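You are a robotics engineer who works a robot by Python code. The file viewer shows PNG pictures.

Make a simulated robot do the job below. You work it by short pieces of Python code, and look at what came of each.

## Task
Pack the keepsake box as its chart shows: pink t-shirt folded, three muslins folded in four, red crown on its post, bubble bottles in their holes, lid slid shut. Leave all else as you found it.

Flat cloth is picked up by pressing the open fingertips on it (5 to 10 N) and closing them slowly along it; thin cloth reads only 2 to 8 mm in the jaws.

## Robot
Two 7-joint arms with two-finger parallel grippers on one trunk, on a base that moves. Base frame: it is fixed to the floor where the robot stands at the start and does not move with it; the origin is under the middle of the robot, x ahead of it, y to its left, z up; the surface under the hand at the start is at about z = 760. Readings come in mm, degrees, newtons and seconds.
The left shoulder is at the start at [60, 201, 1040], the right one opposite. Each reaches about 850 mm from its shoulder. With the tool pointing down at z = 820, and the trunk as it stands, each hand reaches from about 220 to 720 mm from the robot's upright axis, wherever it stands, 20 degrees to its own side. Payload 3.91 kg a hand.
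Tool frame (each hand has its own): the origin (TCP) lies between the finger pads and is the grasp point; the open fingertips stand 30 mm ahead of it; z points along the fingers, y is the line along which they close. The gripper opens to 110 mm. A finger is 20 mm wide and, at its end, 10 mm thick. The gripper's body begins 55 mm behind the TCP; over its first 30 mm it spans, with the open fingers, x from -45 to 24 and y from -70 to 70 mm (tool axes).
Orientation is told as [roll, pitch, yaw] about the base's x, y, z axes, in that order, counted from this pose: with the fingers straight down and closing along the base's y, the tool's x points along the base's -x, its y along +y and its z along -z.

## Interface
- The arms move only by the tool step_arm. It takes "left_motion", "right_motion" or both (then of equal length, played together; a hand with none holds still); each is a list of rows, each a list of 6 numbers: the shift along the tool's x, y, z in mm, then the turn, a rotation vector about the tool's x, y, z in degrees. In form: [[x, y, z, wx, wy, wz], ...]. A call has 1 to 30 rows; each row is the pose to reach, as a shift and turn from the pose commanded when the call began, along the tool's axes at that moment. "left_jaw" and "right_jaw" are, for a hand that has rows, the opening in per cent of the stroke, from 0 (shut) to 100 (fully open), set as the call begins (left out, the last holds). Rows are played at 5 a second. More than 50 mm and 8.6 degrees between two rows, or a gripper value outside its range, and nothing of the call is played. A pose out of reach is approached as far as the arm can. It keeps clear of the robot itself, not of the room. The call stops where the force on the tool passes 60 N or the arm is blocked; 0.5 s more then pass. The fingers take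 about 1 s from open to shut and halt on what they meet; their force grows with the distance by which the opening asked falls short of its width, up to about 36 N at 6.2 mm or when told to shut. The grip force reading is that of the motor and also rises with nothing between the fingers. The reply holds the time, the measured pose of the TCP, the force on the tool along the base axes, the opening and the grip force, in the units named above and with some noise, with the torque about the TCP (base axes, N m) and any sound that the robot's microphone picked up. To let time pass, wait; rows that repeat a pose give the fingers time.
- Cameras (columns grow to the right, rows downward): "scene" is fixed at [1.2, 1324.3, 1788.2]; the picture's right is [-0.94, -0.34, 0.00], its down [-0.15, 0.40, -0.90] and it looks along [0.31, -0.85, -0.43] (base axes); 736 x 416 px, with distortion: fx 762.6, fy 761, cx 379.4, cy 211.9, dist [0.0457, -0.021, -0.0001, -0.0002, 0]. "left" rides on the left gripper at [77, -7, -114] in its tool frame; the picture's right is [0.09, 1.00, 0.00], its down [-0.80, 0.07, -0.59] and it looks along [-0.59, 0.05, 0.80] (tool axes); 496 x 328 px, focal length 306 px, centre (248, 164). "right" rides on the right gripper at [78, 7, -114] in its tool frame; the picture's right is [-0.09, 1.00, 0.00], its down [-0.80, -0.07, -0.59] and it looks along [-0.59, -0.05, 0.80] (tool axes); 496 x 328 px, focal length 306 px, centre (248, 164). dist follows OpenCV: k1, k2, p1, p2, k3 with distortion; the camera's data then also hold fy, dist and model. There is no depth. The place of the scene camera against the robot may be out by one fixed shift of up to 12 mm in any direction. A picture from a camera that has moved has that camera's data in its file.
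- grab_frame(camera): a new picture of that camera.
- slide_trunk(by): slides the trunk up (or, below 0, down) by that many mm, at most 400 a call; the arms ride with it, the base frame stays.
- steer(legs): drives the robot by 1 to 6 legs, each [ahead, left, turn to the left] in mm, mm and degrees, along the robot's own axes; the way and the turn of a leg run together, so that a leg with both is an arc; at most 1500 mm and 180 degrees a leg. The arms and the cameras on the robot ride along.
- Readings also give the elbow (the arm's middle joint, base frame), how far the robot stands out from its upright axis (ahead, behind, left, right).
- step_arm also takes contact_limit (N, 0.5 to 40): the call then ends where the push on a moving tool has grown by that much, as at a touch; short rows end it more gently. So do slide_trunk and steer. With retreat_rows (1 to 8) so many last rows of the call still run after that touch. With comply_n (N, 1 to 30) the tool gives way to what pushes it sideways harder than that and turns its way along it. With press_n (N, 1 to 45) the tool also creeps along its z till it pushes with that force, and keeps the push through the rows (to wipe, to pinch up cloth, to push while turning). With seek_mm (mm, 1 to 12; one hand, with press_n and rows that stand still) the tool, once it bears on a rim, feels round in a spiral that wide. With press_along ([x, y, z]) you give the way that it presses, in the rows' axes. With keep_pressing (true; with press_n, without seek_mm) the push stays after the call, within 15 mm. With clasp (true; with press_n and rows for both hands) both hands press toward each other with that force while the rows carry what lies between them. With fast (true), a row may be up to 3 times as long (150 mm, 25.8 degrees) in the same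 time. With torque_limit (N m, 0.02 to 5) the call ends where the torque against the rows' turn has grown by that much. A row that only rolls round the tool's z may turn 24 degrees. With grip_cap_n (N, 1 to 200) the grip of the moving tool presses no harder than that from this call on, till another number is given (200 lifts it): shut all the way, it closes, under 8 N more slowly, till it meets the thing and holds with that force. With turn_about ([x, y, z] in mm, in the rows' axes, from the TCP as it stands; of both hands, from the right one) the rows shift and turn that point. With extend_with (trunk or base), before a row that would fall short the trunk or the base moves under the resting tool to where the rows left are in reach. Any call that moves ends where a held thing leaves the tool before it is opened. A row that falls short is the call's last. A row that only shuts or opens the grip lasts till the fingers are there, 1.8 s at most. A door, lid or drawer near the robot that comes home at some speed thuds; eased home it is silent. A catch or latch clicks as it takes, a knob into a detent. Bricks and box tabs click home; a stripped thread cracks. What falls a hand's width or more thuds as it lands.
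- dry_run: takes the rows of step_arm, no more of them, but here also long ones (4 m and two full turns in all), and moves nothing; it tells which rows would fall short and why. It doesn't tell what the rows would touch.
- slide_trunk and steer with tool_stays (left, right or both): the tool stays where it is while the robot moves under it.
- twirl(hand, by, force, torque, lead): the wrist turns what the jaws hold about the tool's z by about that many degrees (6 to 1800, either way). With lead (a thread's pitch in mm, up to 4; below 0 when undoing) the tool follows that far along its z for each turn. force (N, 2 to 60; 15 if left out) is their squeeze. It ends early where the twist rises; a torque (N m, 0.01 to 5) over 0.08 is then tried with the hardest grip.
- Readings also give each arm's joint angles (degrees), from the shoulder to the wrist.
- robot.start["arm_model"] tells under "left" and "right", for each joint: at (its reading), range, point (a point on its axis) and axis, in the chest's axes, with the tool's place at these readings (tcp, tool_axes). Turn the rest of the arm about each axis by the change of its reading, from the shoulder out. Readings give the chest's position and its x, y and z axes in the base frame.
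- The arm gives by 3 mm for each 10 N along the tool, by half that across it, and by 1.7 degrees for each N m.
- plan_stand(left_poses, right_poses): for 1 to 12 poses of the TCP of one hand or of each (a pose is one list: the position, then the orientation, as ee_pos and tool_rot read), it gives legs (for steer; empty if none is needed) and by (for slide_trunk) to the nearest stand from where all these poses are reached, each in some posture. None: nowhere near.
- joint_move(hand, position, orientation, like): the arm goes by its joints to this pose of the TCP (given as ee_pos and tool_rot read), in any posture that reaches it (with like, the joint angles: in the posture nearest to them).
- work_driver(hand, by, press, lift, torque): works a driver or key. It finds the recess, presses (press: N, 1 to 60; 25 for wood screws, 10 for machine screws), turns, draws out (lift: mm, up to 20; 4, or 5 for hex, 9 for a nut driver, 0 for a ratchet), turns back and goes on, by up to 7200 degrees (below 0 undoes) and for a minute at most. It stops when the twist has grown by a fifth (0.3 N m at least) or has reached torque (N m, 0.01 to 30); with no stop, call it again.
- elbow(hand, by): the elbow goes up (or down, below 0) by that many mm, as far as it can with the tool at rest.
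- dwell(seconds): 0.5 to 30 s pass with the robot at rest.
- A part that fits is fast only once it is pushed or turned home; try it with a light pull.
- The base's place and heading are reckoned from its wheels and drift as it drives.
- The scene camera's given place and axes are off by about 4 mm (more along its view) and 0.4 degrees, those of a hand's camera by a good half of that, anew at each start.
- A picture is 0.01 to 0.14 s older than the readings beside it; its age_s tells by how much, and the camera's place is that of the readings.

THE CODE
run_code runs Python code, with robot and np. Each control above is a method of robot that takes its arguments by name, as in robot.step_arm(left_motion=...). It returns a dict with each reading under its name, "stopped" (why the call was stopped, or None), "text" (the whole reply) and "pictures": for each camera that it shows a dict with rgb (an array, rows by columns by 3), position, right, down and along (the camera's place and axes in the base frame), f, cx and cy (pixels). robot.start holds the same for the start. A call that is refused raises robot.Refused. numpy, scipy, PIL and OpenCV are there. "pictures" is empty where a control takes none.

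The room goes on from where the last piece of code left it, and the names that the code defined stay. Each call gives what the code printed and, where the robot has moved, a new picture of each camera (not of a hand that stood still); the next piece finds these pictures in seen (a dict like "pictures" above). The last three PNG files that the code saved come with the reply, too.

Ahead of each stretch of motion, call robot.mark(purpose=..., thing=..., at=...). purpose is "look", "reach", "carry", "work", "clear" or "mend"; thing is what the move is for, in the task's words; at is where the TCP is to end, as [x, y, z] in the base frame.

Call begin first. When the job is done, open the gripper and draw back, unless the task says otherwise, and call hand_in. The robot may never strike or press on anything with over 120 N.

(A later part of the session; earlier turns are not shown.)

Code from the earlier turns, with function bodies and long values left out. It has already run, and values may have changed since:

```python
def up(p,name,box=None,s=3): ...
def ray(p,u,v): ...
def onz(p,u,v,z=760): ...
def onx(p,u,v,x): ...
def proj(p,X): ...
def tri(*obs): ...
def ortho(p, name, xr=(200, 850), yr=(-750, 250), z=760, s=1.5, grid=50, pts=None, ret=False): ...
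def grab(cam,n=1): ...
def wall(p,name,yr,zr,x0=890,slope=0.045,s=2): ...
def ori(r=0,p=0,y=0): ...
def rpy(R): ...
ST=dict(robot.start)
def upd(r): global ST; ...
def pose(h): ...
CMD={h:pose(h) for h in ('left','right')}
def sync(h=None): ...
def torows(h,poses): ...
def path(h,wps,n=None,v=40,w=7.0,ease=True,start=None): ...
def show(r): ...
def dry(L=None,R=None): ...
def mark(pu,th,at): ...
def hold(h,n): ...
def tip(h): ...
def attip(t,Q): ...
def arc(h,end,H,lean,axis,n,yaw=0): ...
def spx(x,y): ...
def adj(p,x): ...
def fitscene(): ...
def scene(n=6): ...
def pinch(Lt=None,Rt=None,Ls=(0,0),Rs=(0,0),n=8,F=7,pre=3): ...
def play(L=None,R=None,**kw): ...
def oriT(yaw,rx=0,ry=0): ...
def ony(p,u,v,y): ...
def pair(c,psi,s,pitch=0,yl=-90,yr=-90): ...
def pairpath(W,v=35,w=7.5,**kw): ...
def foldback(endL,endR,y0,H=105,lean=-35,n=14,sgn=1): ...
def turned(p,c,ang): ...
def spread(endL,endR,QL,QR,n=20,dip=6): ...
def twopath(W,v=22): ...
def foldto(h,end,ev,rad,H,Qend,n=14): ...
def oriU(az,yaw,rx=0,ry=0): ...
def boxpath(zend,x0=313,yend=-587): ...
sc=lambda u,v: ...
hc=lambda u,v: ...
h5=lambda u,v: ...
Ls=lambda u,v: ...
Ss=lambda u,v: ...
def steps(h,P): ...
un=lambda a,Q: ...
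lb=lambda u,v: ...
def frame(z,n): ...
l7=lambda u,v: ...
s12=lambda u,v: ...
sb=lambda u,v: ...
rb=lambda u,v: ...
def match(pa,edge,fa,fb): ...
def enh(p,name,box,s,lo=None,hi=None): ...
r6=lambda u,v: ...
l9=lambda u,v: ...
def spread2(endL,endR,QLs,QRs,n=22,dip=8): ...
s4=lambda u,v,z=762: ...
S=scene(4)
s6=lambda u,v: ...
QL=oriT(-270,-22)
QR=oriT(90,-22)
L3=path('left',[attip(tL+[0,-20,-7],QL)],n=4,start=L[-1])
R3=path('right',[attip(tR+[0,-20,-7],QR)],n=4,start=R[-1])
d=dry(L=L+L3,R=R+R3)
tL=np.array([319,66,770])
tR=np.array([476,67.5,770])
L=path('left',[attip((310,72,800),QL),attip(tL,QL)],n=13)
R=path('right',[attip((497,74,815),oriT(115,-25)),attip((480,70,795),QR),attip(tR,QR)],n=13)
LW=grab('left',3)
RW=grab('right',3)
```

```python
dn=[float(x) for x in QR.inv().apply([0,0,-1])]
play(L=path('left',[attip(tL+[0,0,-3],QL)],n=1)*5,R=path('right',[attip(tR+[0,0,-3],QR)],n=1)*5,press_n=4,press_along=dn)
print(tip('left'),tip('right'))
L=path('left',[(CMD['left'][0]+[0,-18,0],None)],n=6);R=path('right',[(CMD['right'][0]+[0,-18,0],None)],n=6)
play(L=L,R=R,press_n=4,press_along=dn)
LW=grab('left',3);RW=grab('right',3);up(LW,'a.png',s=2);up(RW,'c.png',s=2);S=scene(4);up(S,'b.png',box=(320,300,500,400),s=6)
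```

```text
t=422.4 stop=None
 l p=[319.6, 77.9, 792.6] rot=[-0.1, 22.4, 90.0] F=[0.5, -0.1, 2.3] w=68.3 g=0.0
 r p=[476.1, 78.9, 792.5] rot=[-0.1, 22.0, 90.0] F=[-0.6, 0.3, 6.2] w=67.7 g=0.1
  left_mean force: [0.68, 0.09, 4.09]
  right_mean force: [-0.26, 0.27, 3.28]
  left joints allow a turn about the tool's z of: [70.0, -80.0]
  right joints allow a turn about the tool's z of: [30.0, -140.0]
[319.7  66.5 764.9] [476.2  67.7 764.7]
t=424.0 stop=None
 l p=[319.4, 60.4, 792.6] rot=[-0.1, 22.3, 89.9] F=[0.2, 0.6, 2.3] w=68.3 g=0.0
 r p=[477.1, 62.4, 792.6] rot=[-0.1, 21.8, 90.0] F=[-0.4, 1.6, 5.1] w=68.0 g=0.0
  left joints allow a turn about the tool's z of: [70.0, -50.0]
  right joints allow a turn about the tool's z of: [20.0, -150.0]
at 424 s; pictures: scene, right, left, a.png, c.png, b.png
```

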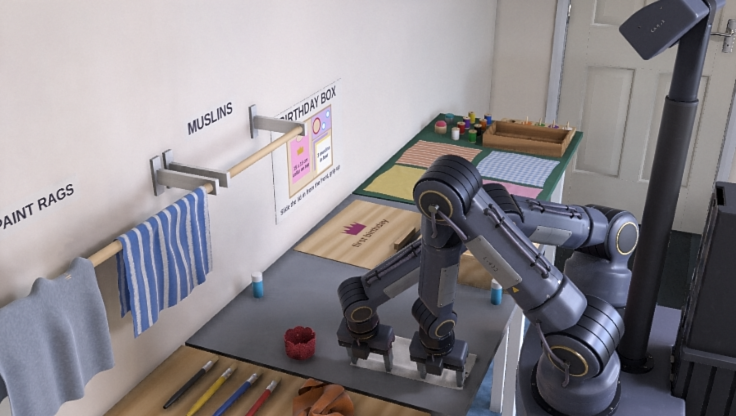

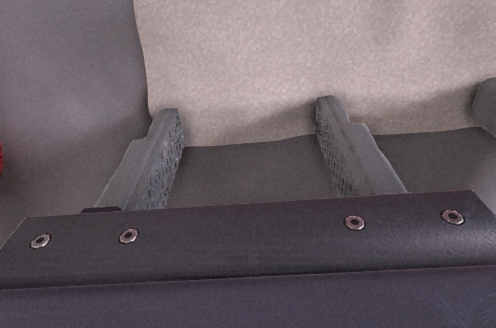

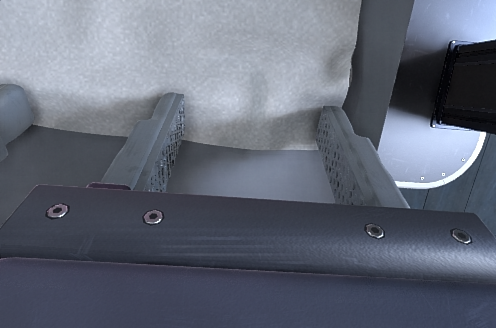

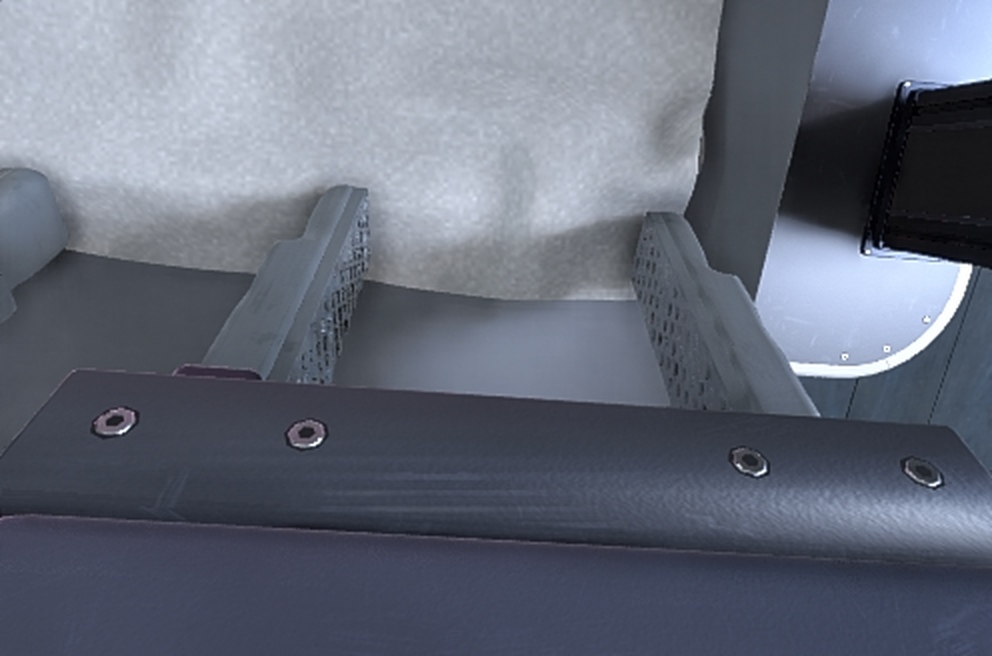

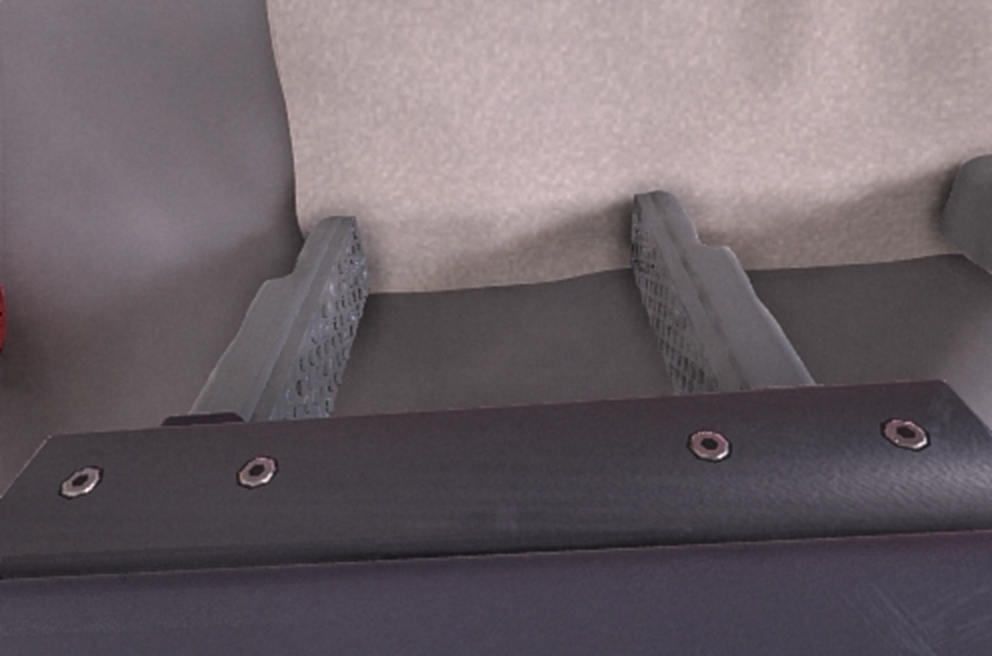

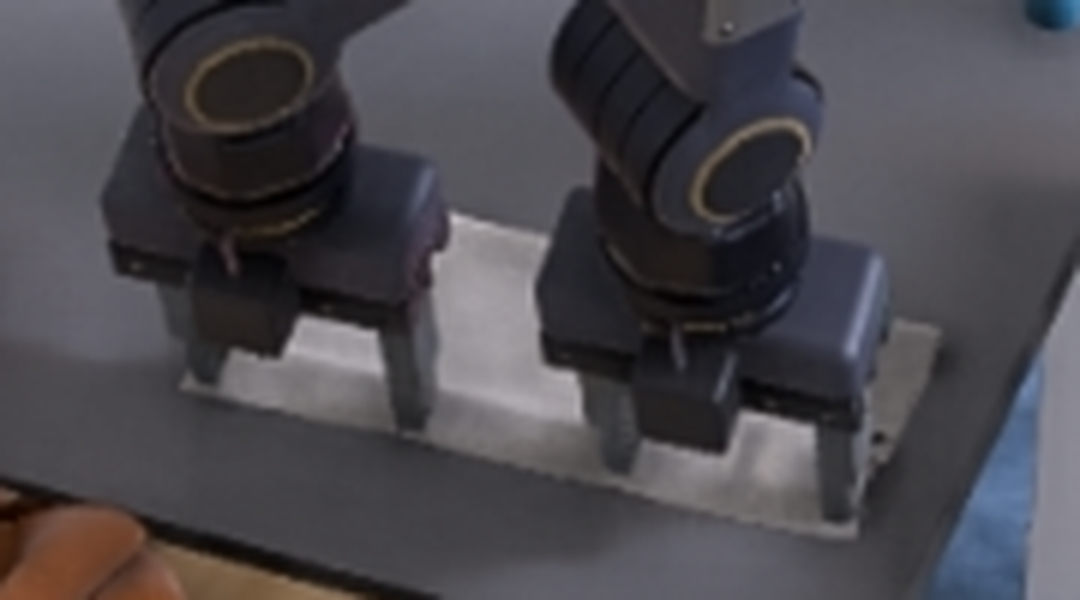

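```python
az=0
QL=oriU(az,-90,-6);QR=oriU(az,90,6)
tL=np.array([297,44,795]);tR=np.array([297,-46,795])
L=path('left',[attip((312,70,815),oriT(-268,-16)),attip((300,125,830),oriT(-235,-4)),attip((298,135,830),oriT(-180,-2)),attip((297,100,825),oriT(-110,-4)),attip(tL,QL)],n=28)
R=path('right',[attip((476,45,810),oriT(90,-16)),attip((450,-70,825),oriT(90,2)),attip((320,-75,820),QR),attip(tR,QR)],n=22);R+=[R[-1]]*6
d=dry(L=L,R=R);print(d['text'][:700],steps('left',L),steps('right',R))
def hb(p,Q): return np.array([p+Q.apply([x,y,z]) for x in (-45,-10,24) for y in (-70,-35,0,35,70) for z in (-55,-85,-115)]+[p+Q.apply([x,y,-114]) for x in (50,77,100) for y in (-20,20)])
print([round(float(np.min(np.linalg.norm(hb(*a)[:,None]-hb(*b)[None],axis=2)))) for a,b in zip(L,R)])
```

```text
left hand would fall short: row 28 (row 28: joint 5, 7 at its end (1 is at the shoulder); short by 2.0 mm and 93.0 degrees; the last pose is in reach with the trunk moved by -450.0 mm; with extend_with the robot looks for a place from which the rows are in reach)
left hand would fall short: row 28 (row 28: joint 5, 7 at its end (1 is at the shoulder); short by 2.0 mm and 93.0 degrees; the last pose is in reach with the trunk moved by -450.0 mm; with extend_with the robot looks for a place from which the rows are in reach) (np.float64(35.59331195421303), np.float64(7.029568512364595)) (np.float64(16.672935902945515), np.float64(2.344122411569503))
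[23, 26, 26, 24, 40, 40, 33, 45, 53, 77, 106, 112, 102, 99, 102, 98, 88, 85, 80, 67, 57, 50, 50, 52, 52, 39, 24, 18]
at 424 s; pictures: scene
```

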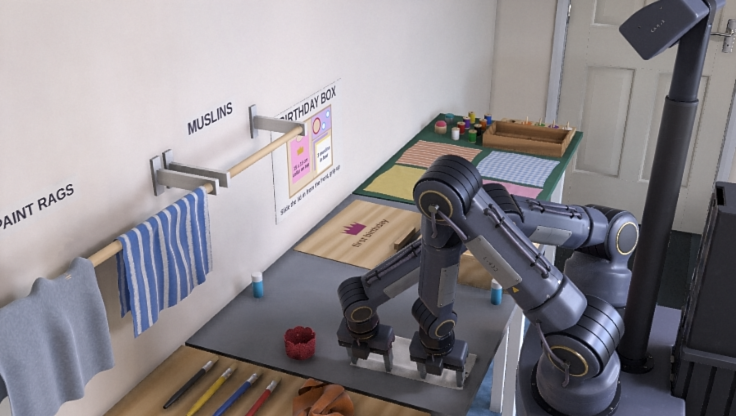

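```python
mark('reach','white muslin near end',R[-1][0])
d=dry(L=L[:15],R=R[:15]);print(d['text'][:200])
if 'every row' in d['text']:
    r=play(L=L[:15],R=R[:15],lj=34,rj=34)
    S=scene(4);RW=grab('right',3);up(RW,'c.png',s=2);up(S,'b.png',box=(320,300,500,400),s=6)
    d=dry(L=L[15:],R=R[15:]);print(d['text'][:400])
    if 'every row' in d['text'] and r['stopped'] is None:
        play(L=L[15:],R=R[15:])
        LW=grab('left',4);RW2=grab('right',4);S2=scene(4)
        ortho(LW,'a.png',xr=(240,380),yr=(-80,90),z=763,s=5,grid=10)
```

```text
every row is in reach
every row is in reach
t=427.5 stop=None
 l p=[298.1, 132.9, 860.7] rot=[1.8, 0.1, -177.4] F=[0.3, -0.3, 0.2] w=38.4 g=0.1
 r p=[383.2, -76.4, 851.0] rot=[0.2, -4.0, 90.0] F=[-0.1, 0.2, -0.5] w=37.1 g=0.1
  left joints allow a turn about the tool's z of: [170.0, -60.0]
  right joints allow a turn about the tool's z of: [40.0, -150.0]
every row is in reach
every row is in reach
t=431.1 stop=None
 l p=[296.8, 48.0, 824.4] rot=[0.1, -6.0, -89.8] F=[0.4, 0.4, 0.5] w=38.4 g=0.0
 r p=[296.1, -48.3, 824.9] rot=[0.4, -5.8, 89.9] F=[-0.2, 0.0, -0.5] w=37.1 g=0.1
  left joints allow a turn about the tool's z of: [160.0, 0.0]
  right joints allow a turn about the tool's z of: [0.0, -160.0]
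at 431 s; pictures: scene, right, left, c.png, b.png, a.png
```

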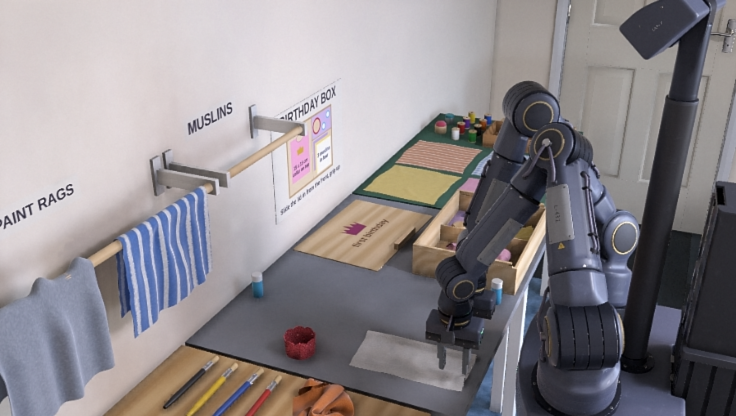

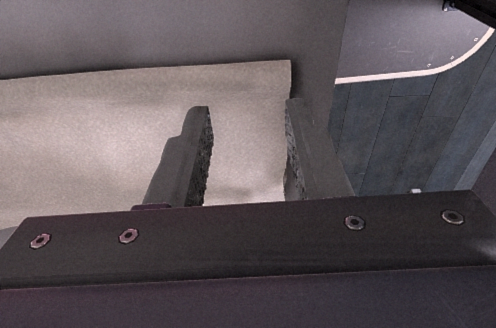

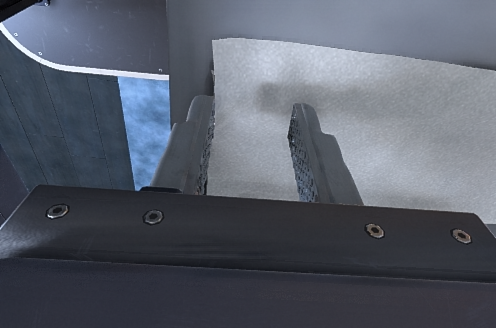

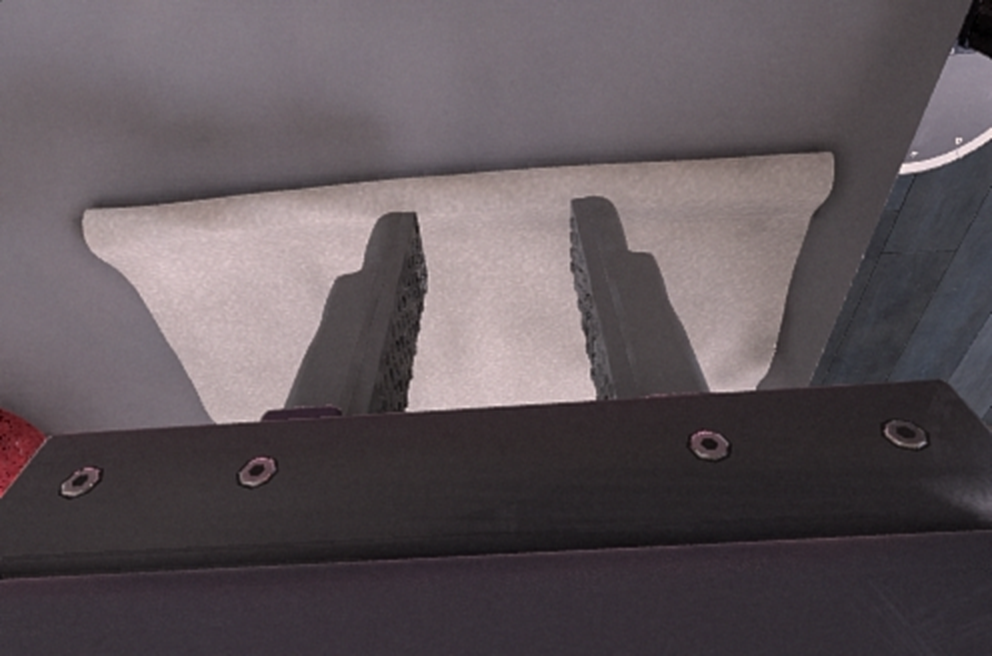

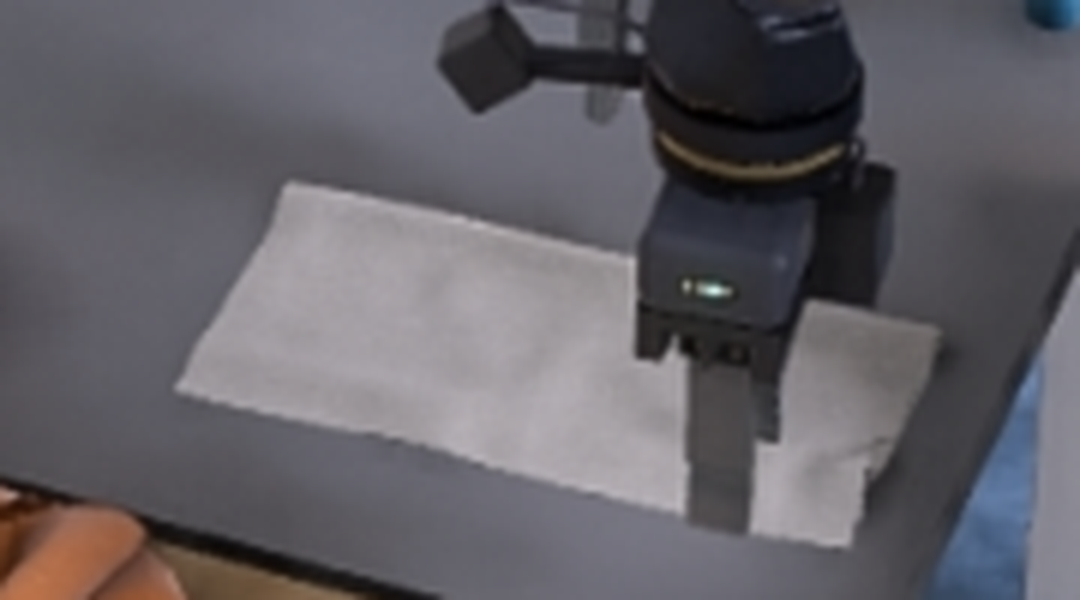

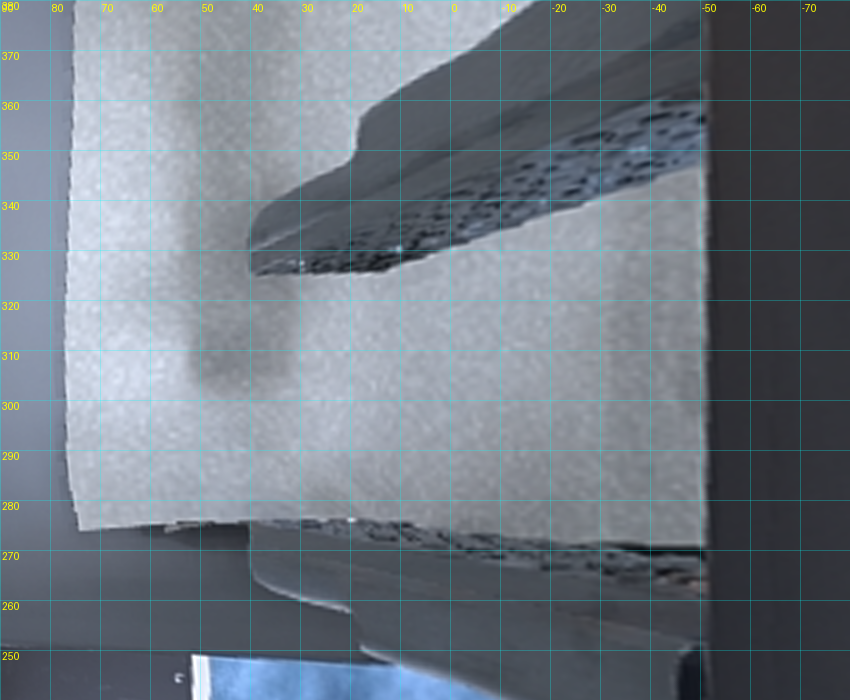

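```python
s6=lambda u,v:(S,u/6+320-.42,v/6+300-.42)
for nm,q in [('far top',(175,388)),('near top',(850,547)),('near low',(863,525))]: print(nm,onz(*s6(*q),760))
print('fold far',tri(s6(288,181),(RW,85/2-.25,210/2-.25)),'fold near',tri(s6(941,328),(RW,833/2-.25,152/2-.25)))
print('L',onz(LW,213,40,761),onz(LW,212,72,761))
print('R2',onz(RW2,290,60,768),onz(RW2,291,95,764))
up(LW,'a.png',box=(170,20,330,200),s=5);up(RW2,'c.png',box=(170,40,340,210),s=5);up(S2,'b.png',box=(340,310,490,400),s=7)
```

```text
far top [524.7  68.  760. ]
near top [270.2  72.5 760. ]
near low [268.9  59.4 760. ]
fold far (array([530.8, -66.2, 762.8]), [0.3, 0.3]) fold near (array([268.1, -62.3, 760.8]), [1.2, 1.2])
L [274.4  73.2 761. ] [274.1  54.6 761. ]
R2 [269.8 -65.6 768. ] [268.7 -41.5 764. ]
at 431 s; pictures: a.png, c.png, b.png
```

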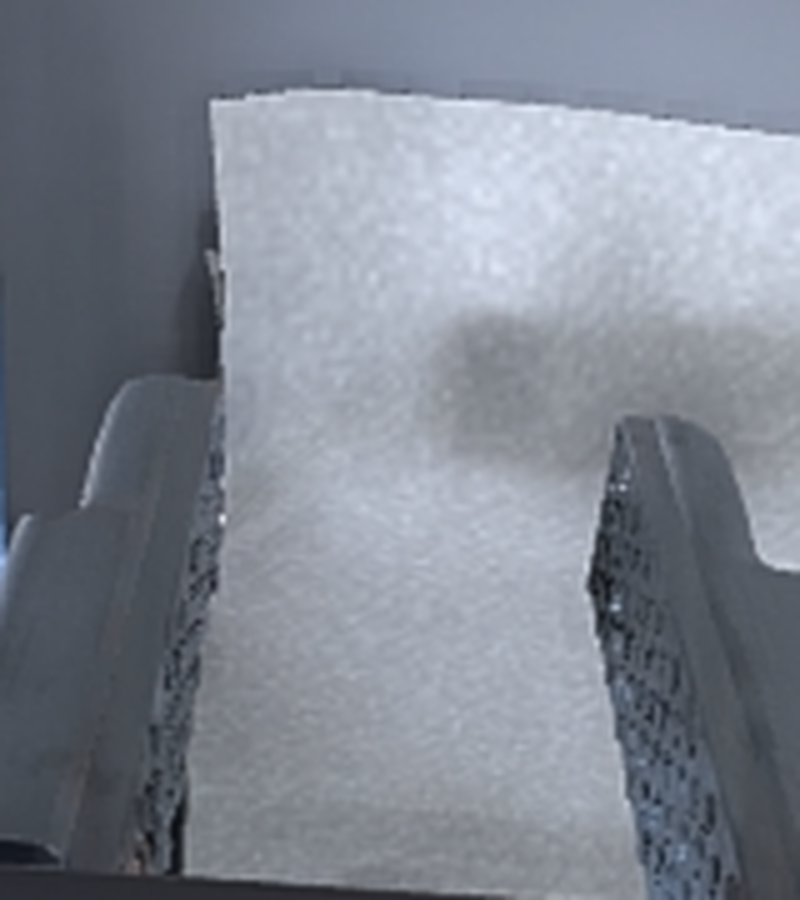

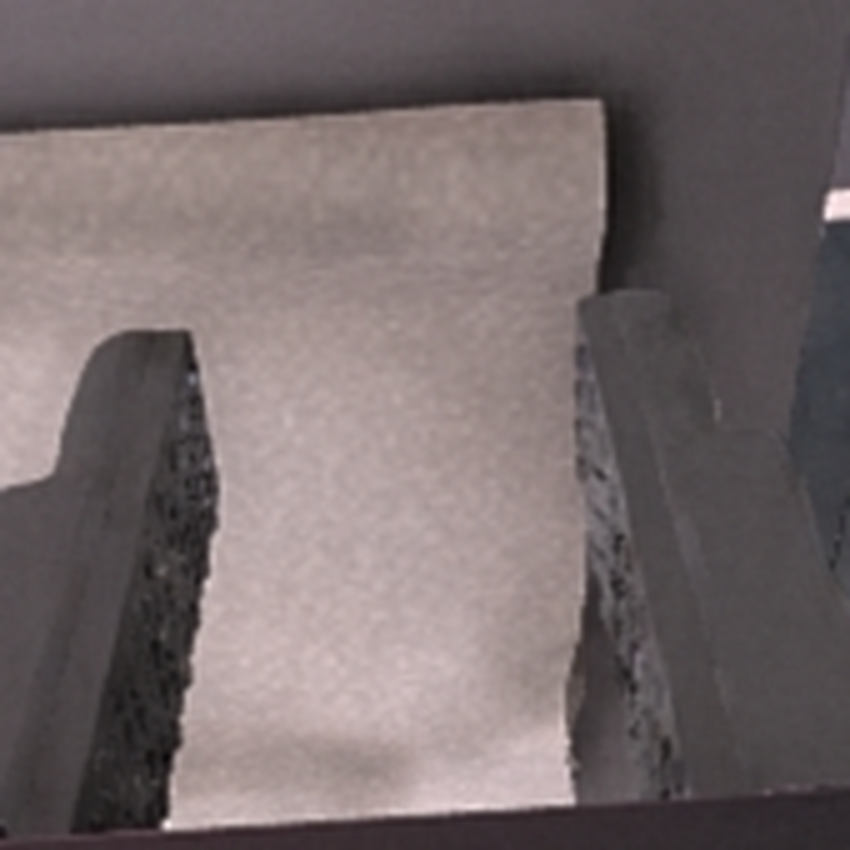

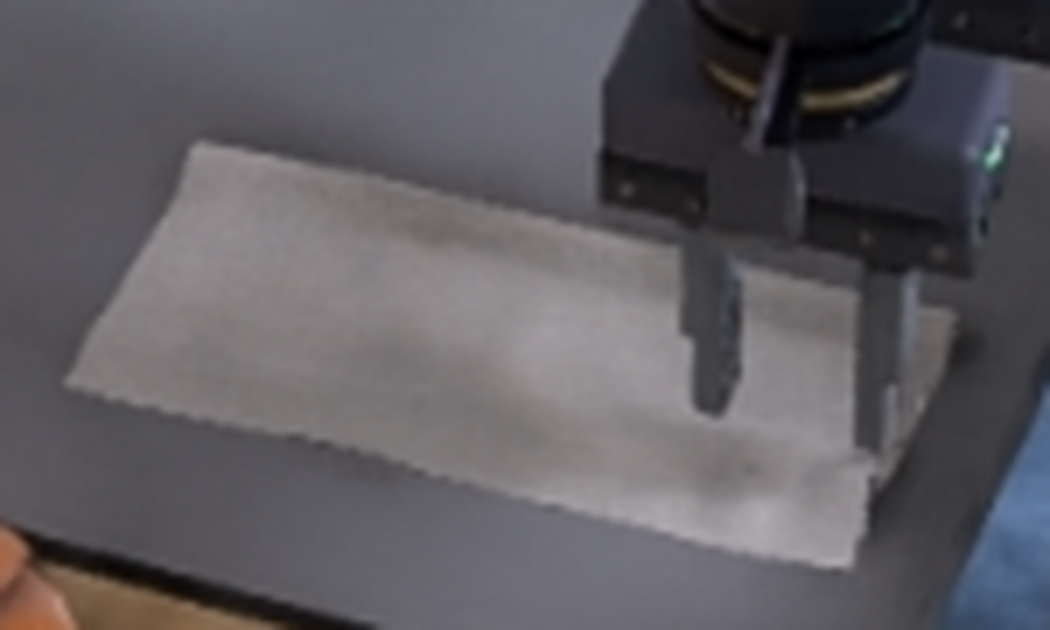

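```python
tL=np.array([300,39,766]);tR=np.array([296.5,-50,766])
mark('reach','white muslin near end',attip(tR,QR)[0])
play(L=path('left',[attip(tL,QL)],n=4),R=path('right',[attip(tR,QR)],n=4),quiet=True)
play(L=hold('left',4),R=hold('right',4),press_n=10,quiet=True)
print(tip('left'),tip('right'),ST['left_contact_force'],ST['right_contact_force'])
LW=grab('left',3);up(LW,'b.png',box=(130,20,380,210),s=4)
sh=np.array([11,0,0])
L=path('left',[(CMD['left'][0]+sh,None)],n=13,ease=False);R=path('right',[(CMD['right'][0]+sh,None)],n=13,ease=False)
L+=[L[-1]]*4;R+=[R[-1]]*4
play(L=L,R=R,lj=0,rj=0,press_n=10,grip_cap_n=7)
LW=grab('left',3);RW=grab('right',3)
up(LW,'a.png',box=(130,20,380,210),s=4);up(RW,'c.png',box=(130,20,380,210),s=4)
print(tip('left'),tip('right'))
```

```text
[300.3  39.8 762.2] [295.  -49.6 762.2] [1.9, -0.8, 6.7] [-1.0, -0.9, 8.1]
t=440.4 stop=None
 l p=[309.9, 43.0, 792.3] rot=[0.2, -5.8, -89.8] F=[-0.1, -0.5, 2.6] w=2.0 g=5.4
 r p=[305.6, -52.4, 792.0] rot=[0.1, -5.8, 90.0] F=[-2.5, -1.8, 18.5] w=3.1 g=18.1
  left_mean force: [-1.67, -0.19, 9.93]
  right_mean force: [-1.89, -0.6, 10.43]
  left joints allow a turn about the tool's z of: [160.0, 0.0]
  right joints allow a turn about the tool's z of: [0.0, -160.0]
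[310.   40.  762.5] [305.5 -49.4 762.2]
at 441 s; pictures: scene, right, left, b.png, a.png, c.png
```

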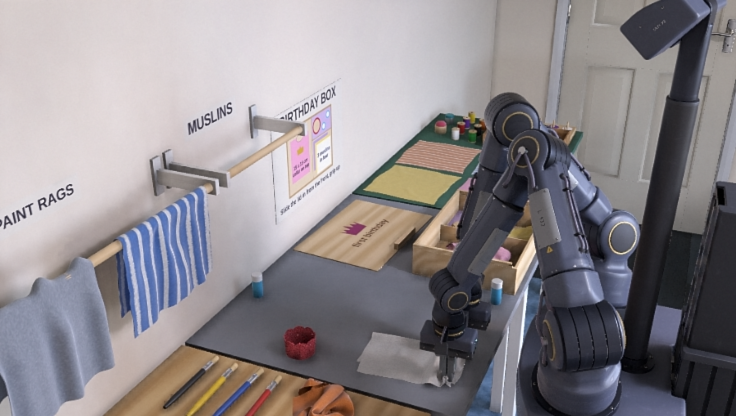

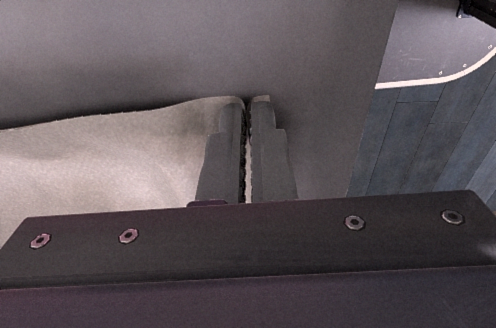

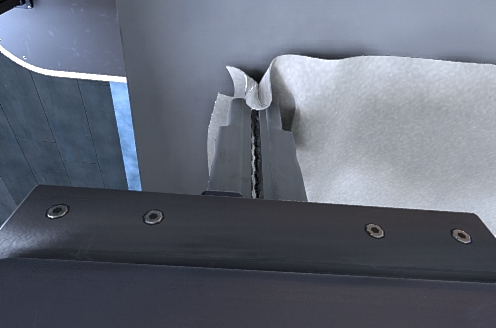

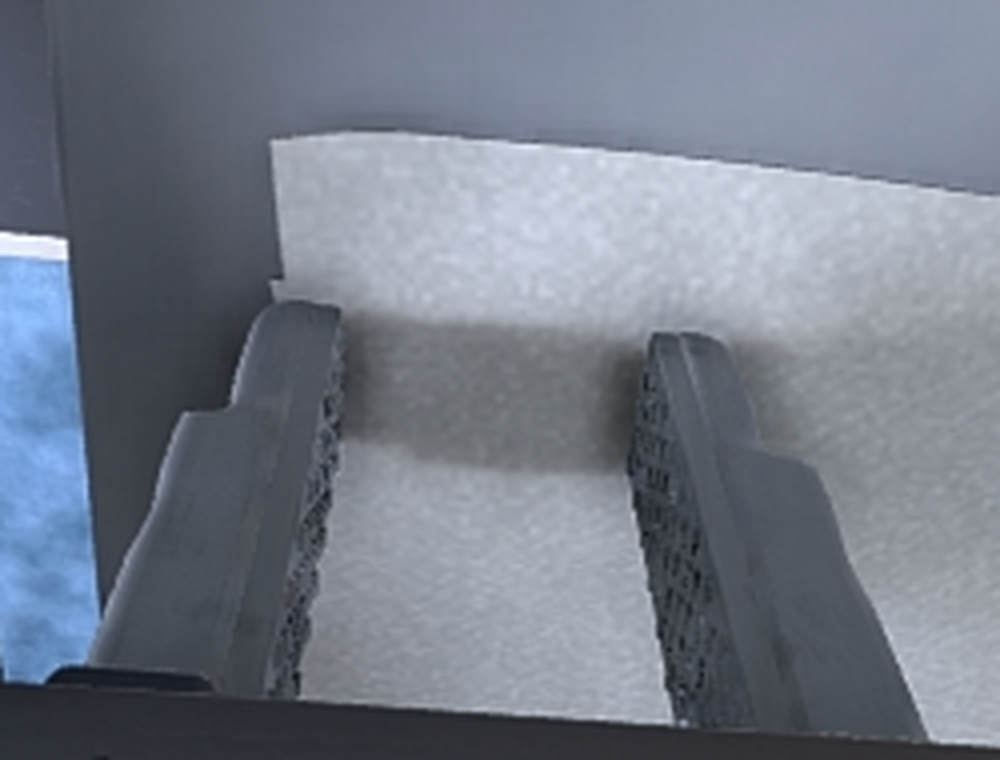

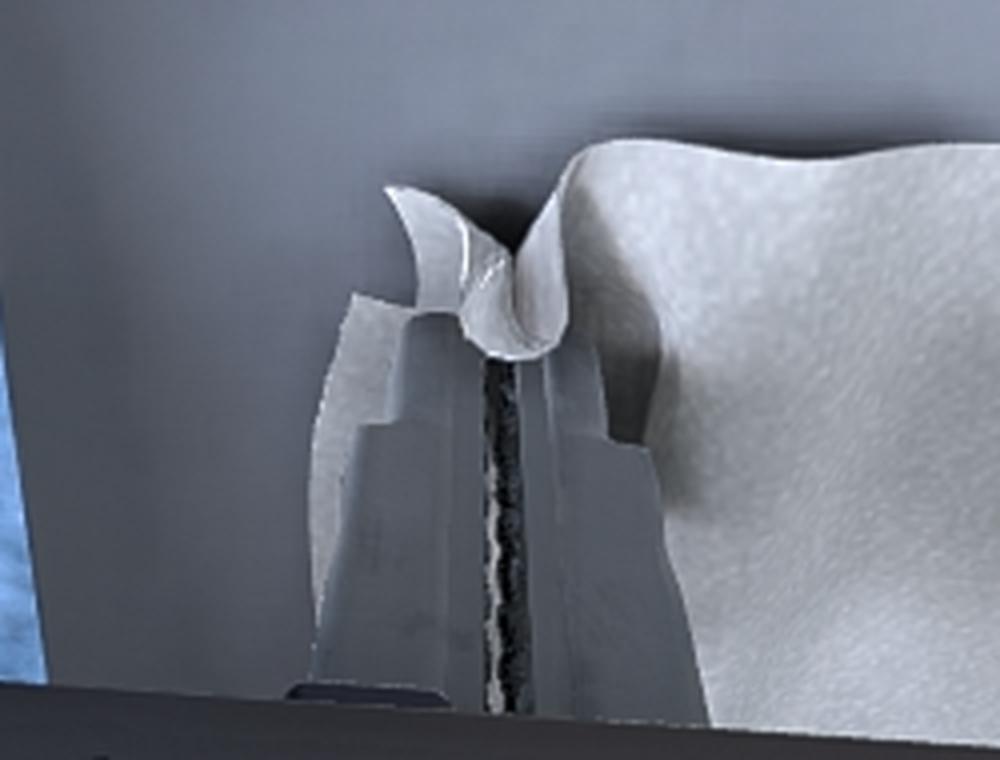

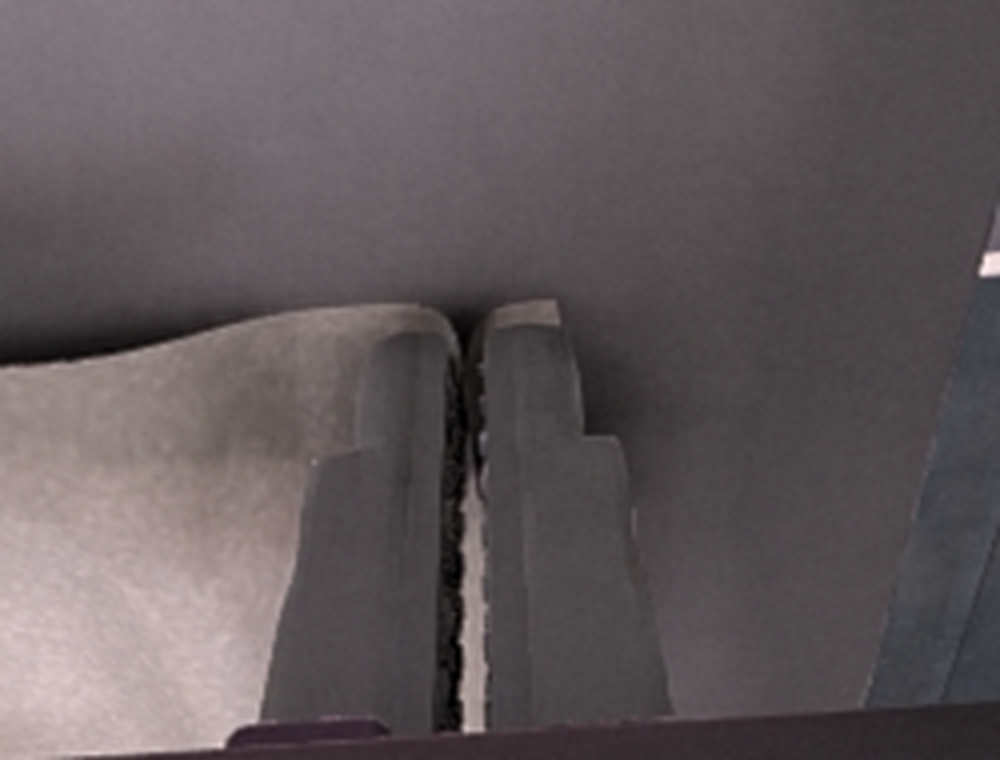

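```python
t=tip('left')
L=path('left',[attip((t[0],39,768),QL),attip((315,38,769),QL)],n=4)
mark('mend','white muslin lower layer',L[-1][0])
play(L=L+[L[-1]],lj=32,grip_cap_n=22)
LW=grab('left',4);up(LW,'a.png',box=(130,20,380,210),s=4);S=scene(4);up(S,'b.png',box=(400,330,490,400),s=11)
ortho(LW,'c.png',xr=(260,370),yr=(-20,90),z=762,s=7,grid=10)
```

```text
t=442.0 stop=None
 l p=[316.0, 41.1, 796.3] rot=[0.1, -6.0, -90.0] F=[-0.3, -0.1, 0.3] w=35.4 g=0.1
 r p=[305.6, -52.4, 792.0] rot=[0.2, -5.8, 90.0] F=[-2.3, -0.3, 11.1] w=3.1 g=17.7
  left joints allow a turn about the tool's z of: [160.0, 0.0]
at 442 s; pictures: scene, left, a.png, b.png, c.png
```

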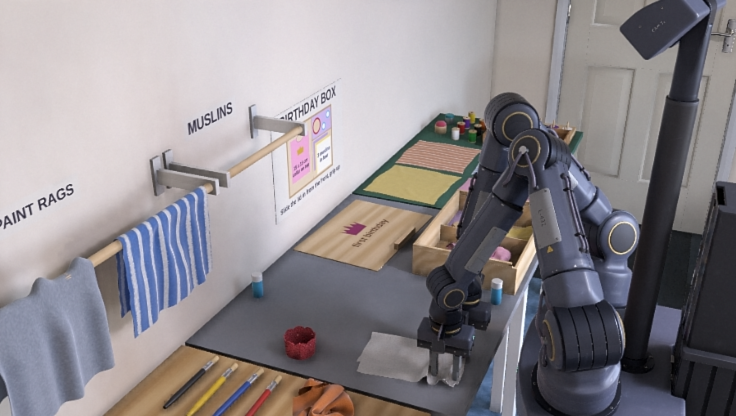

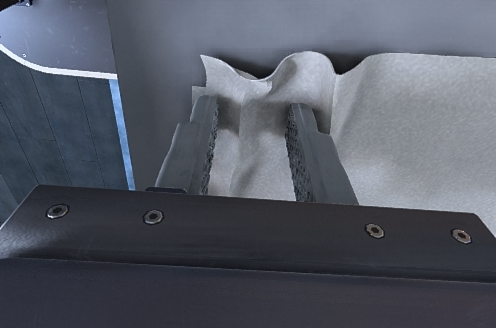

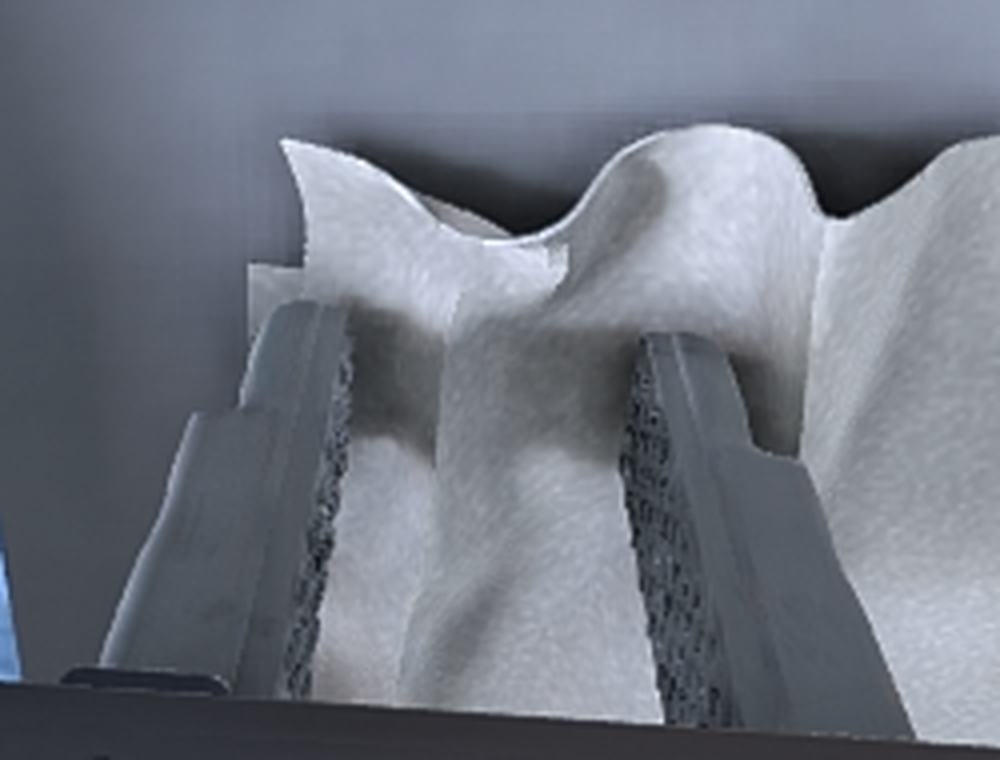

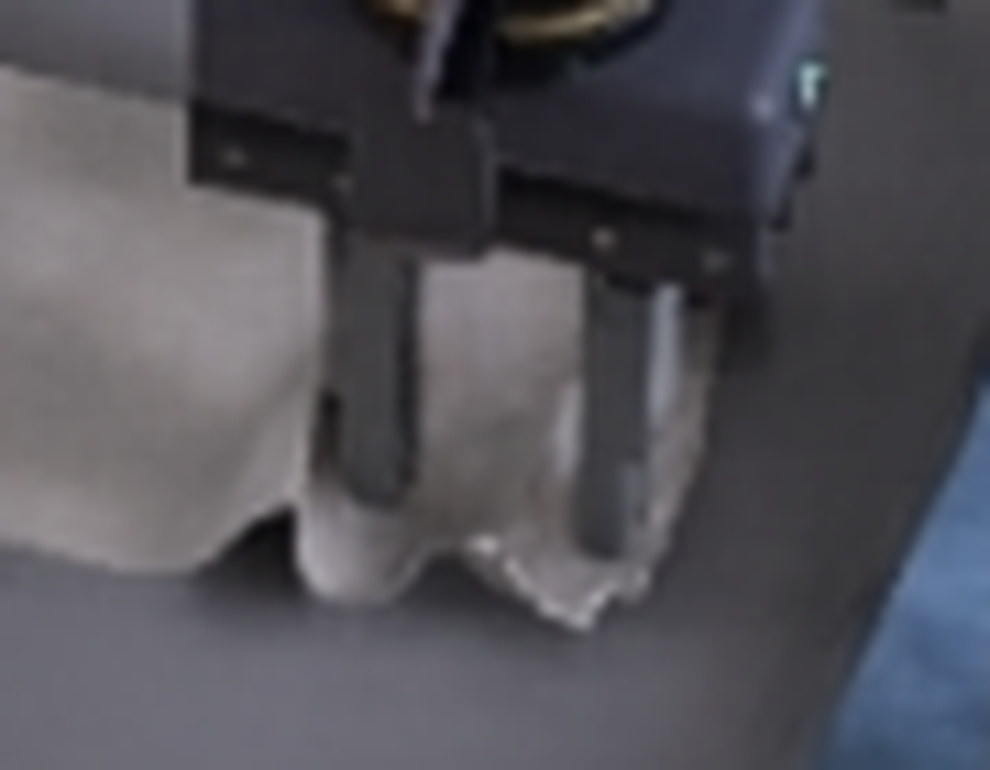

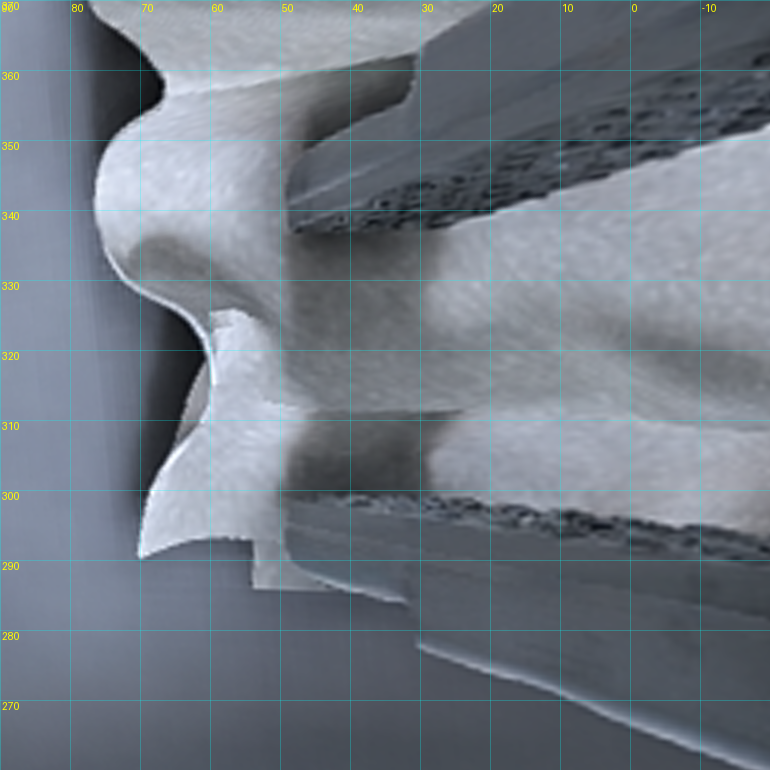

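```python
play(L=path('left',[attip((310,38,766),QL)],n=2),quiet=True)
play(L=hold('left',4),press_n=9,quiet=True)
print(tip('left'),ST['left_contact_force'])
LW=grab('left',3);up(LW,'b.png',box=(130,20,380,210),s=4)
L=path('left',[(CMD['left'][0]+[7,0,0],None)],n=12,ease=False);L+=[L[-1]]*4
play(L=L,lj=0,press_n=9,grip_cap_n=7)
LW=grab('left',3);up(LW,'a.png',box=(130,20,380,210),s=4);print(tip('left'))
```

```text
[309.8  37.6 762.4] [1.5, -0.5, 5.3]
t=449.8 stop=None
 l p=[316.8, 40.5, 792.1] rot=[-0.3, -5.9, -89.9] F=[-1.3, 0.2, 12.0] w=2.4 g=8.7
 r p=[305.7, -52.5, 792.0] rot=[0.1, -5.8, 90.0] F=[-1.6, 0.5, 6.9] w=3.1 g=18.2
  left_mean force: [-1.21, 0.35, 9.08]
  right_mean force: [-2.01, -0.58, 11.34]
  left joints allow a turn about the tool's z of: [160.0, 0.0]
[316.6  37.4 762.3]
at 450 s; pictures: scene, left, b.png, a.png
```

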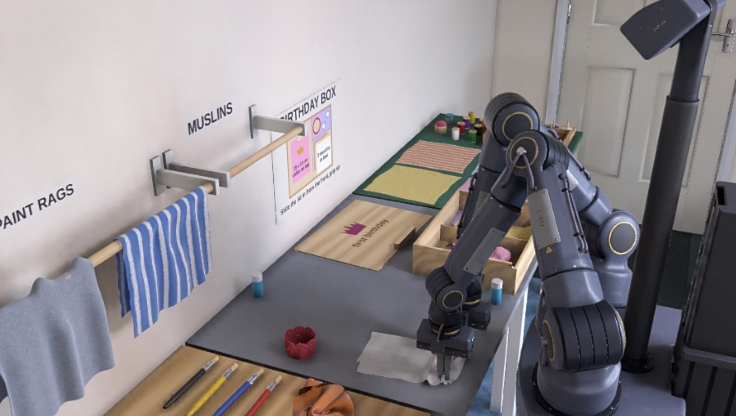

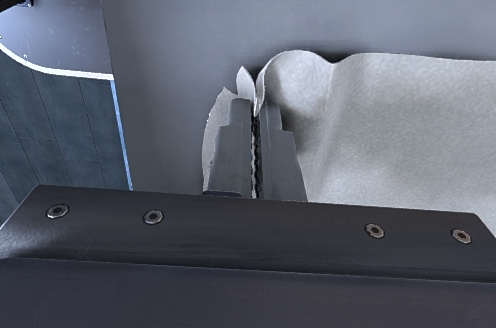

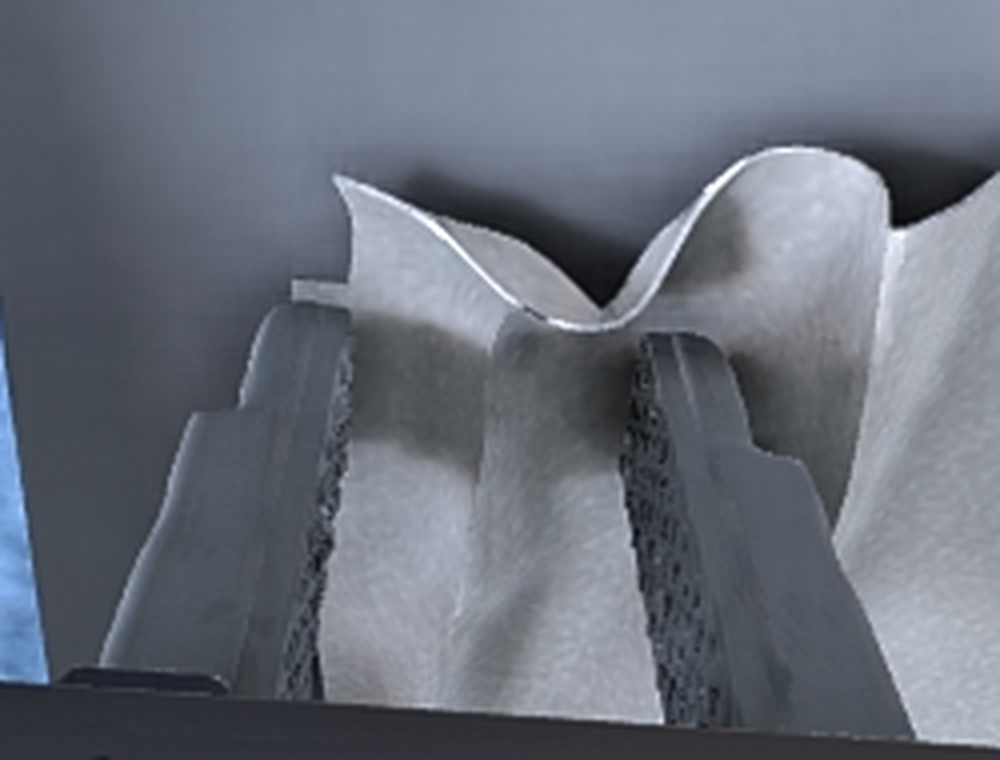

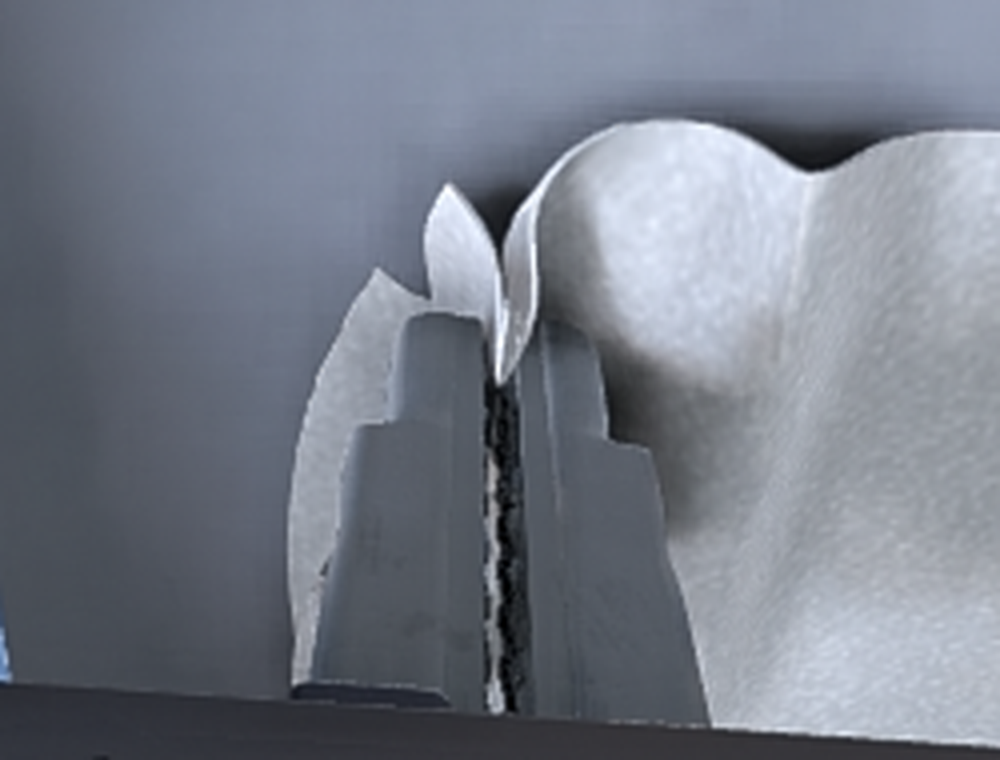

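```python
AL=arc('left',(474,38,776),72,28,(0,1,0),16);AR=arc('right',(476,-51,776),72,28,(0,1,0),16)
d=dry(L=AL,R=AR);print(d['text'][:300])
if 'every row' in d['text']:
    mark('work','white muslin',AR[-1][0])
    play(L=AL[:4],R=AR[:4],grip_cap_n=22)
    S=scene(4);LW=grab('left',3);RW=grab('right',3)
    up(LW,'a.png',box=(130,20,380,210),s=4);up(S,'b.png',box=(390,310,490,400),s=10);up(RW,'c.png',box=(130,20,380,210),s=4)
```

```text
every row is in reach
every row is in reach
t=452.3 stop=None
 l p=[340.5, 40.9, 838.4] rot=[-6.7, -5.9, -89.3] F=[-0.2, 0.3, -0.2] w=2.0 g=20.6
 r p=[331.5, -52.7, 838.4] rot=[6.7, -5.8, 89.3] F=[-0.1, 0.1, -0.5] w=2.7 g=22.9
  left joints allow a turn about the tool's z of: [160.0, -20.0]
  right joints allow a turn about the tool's z of: [10.0, -160.0]
at 452 s; pictures: scene, right, left, a.png, b.png, c.png
```

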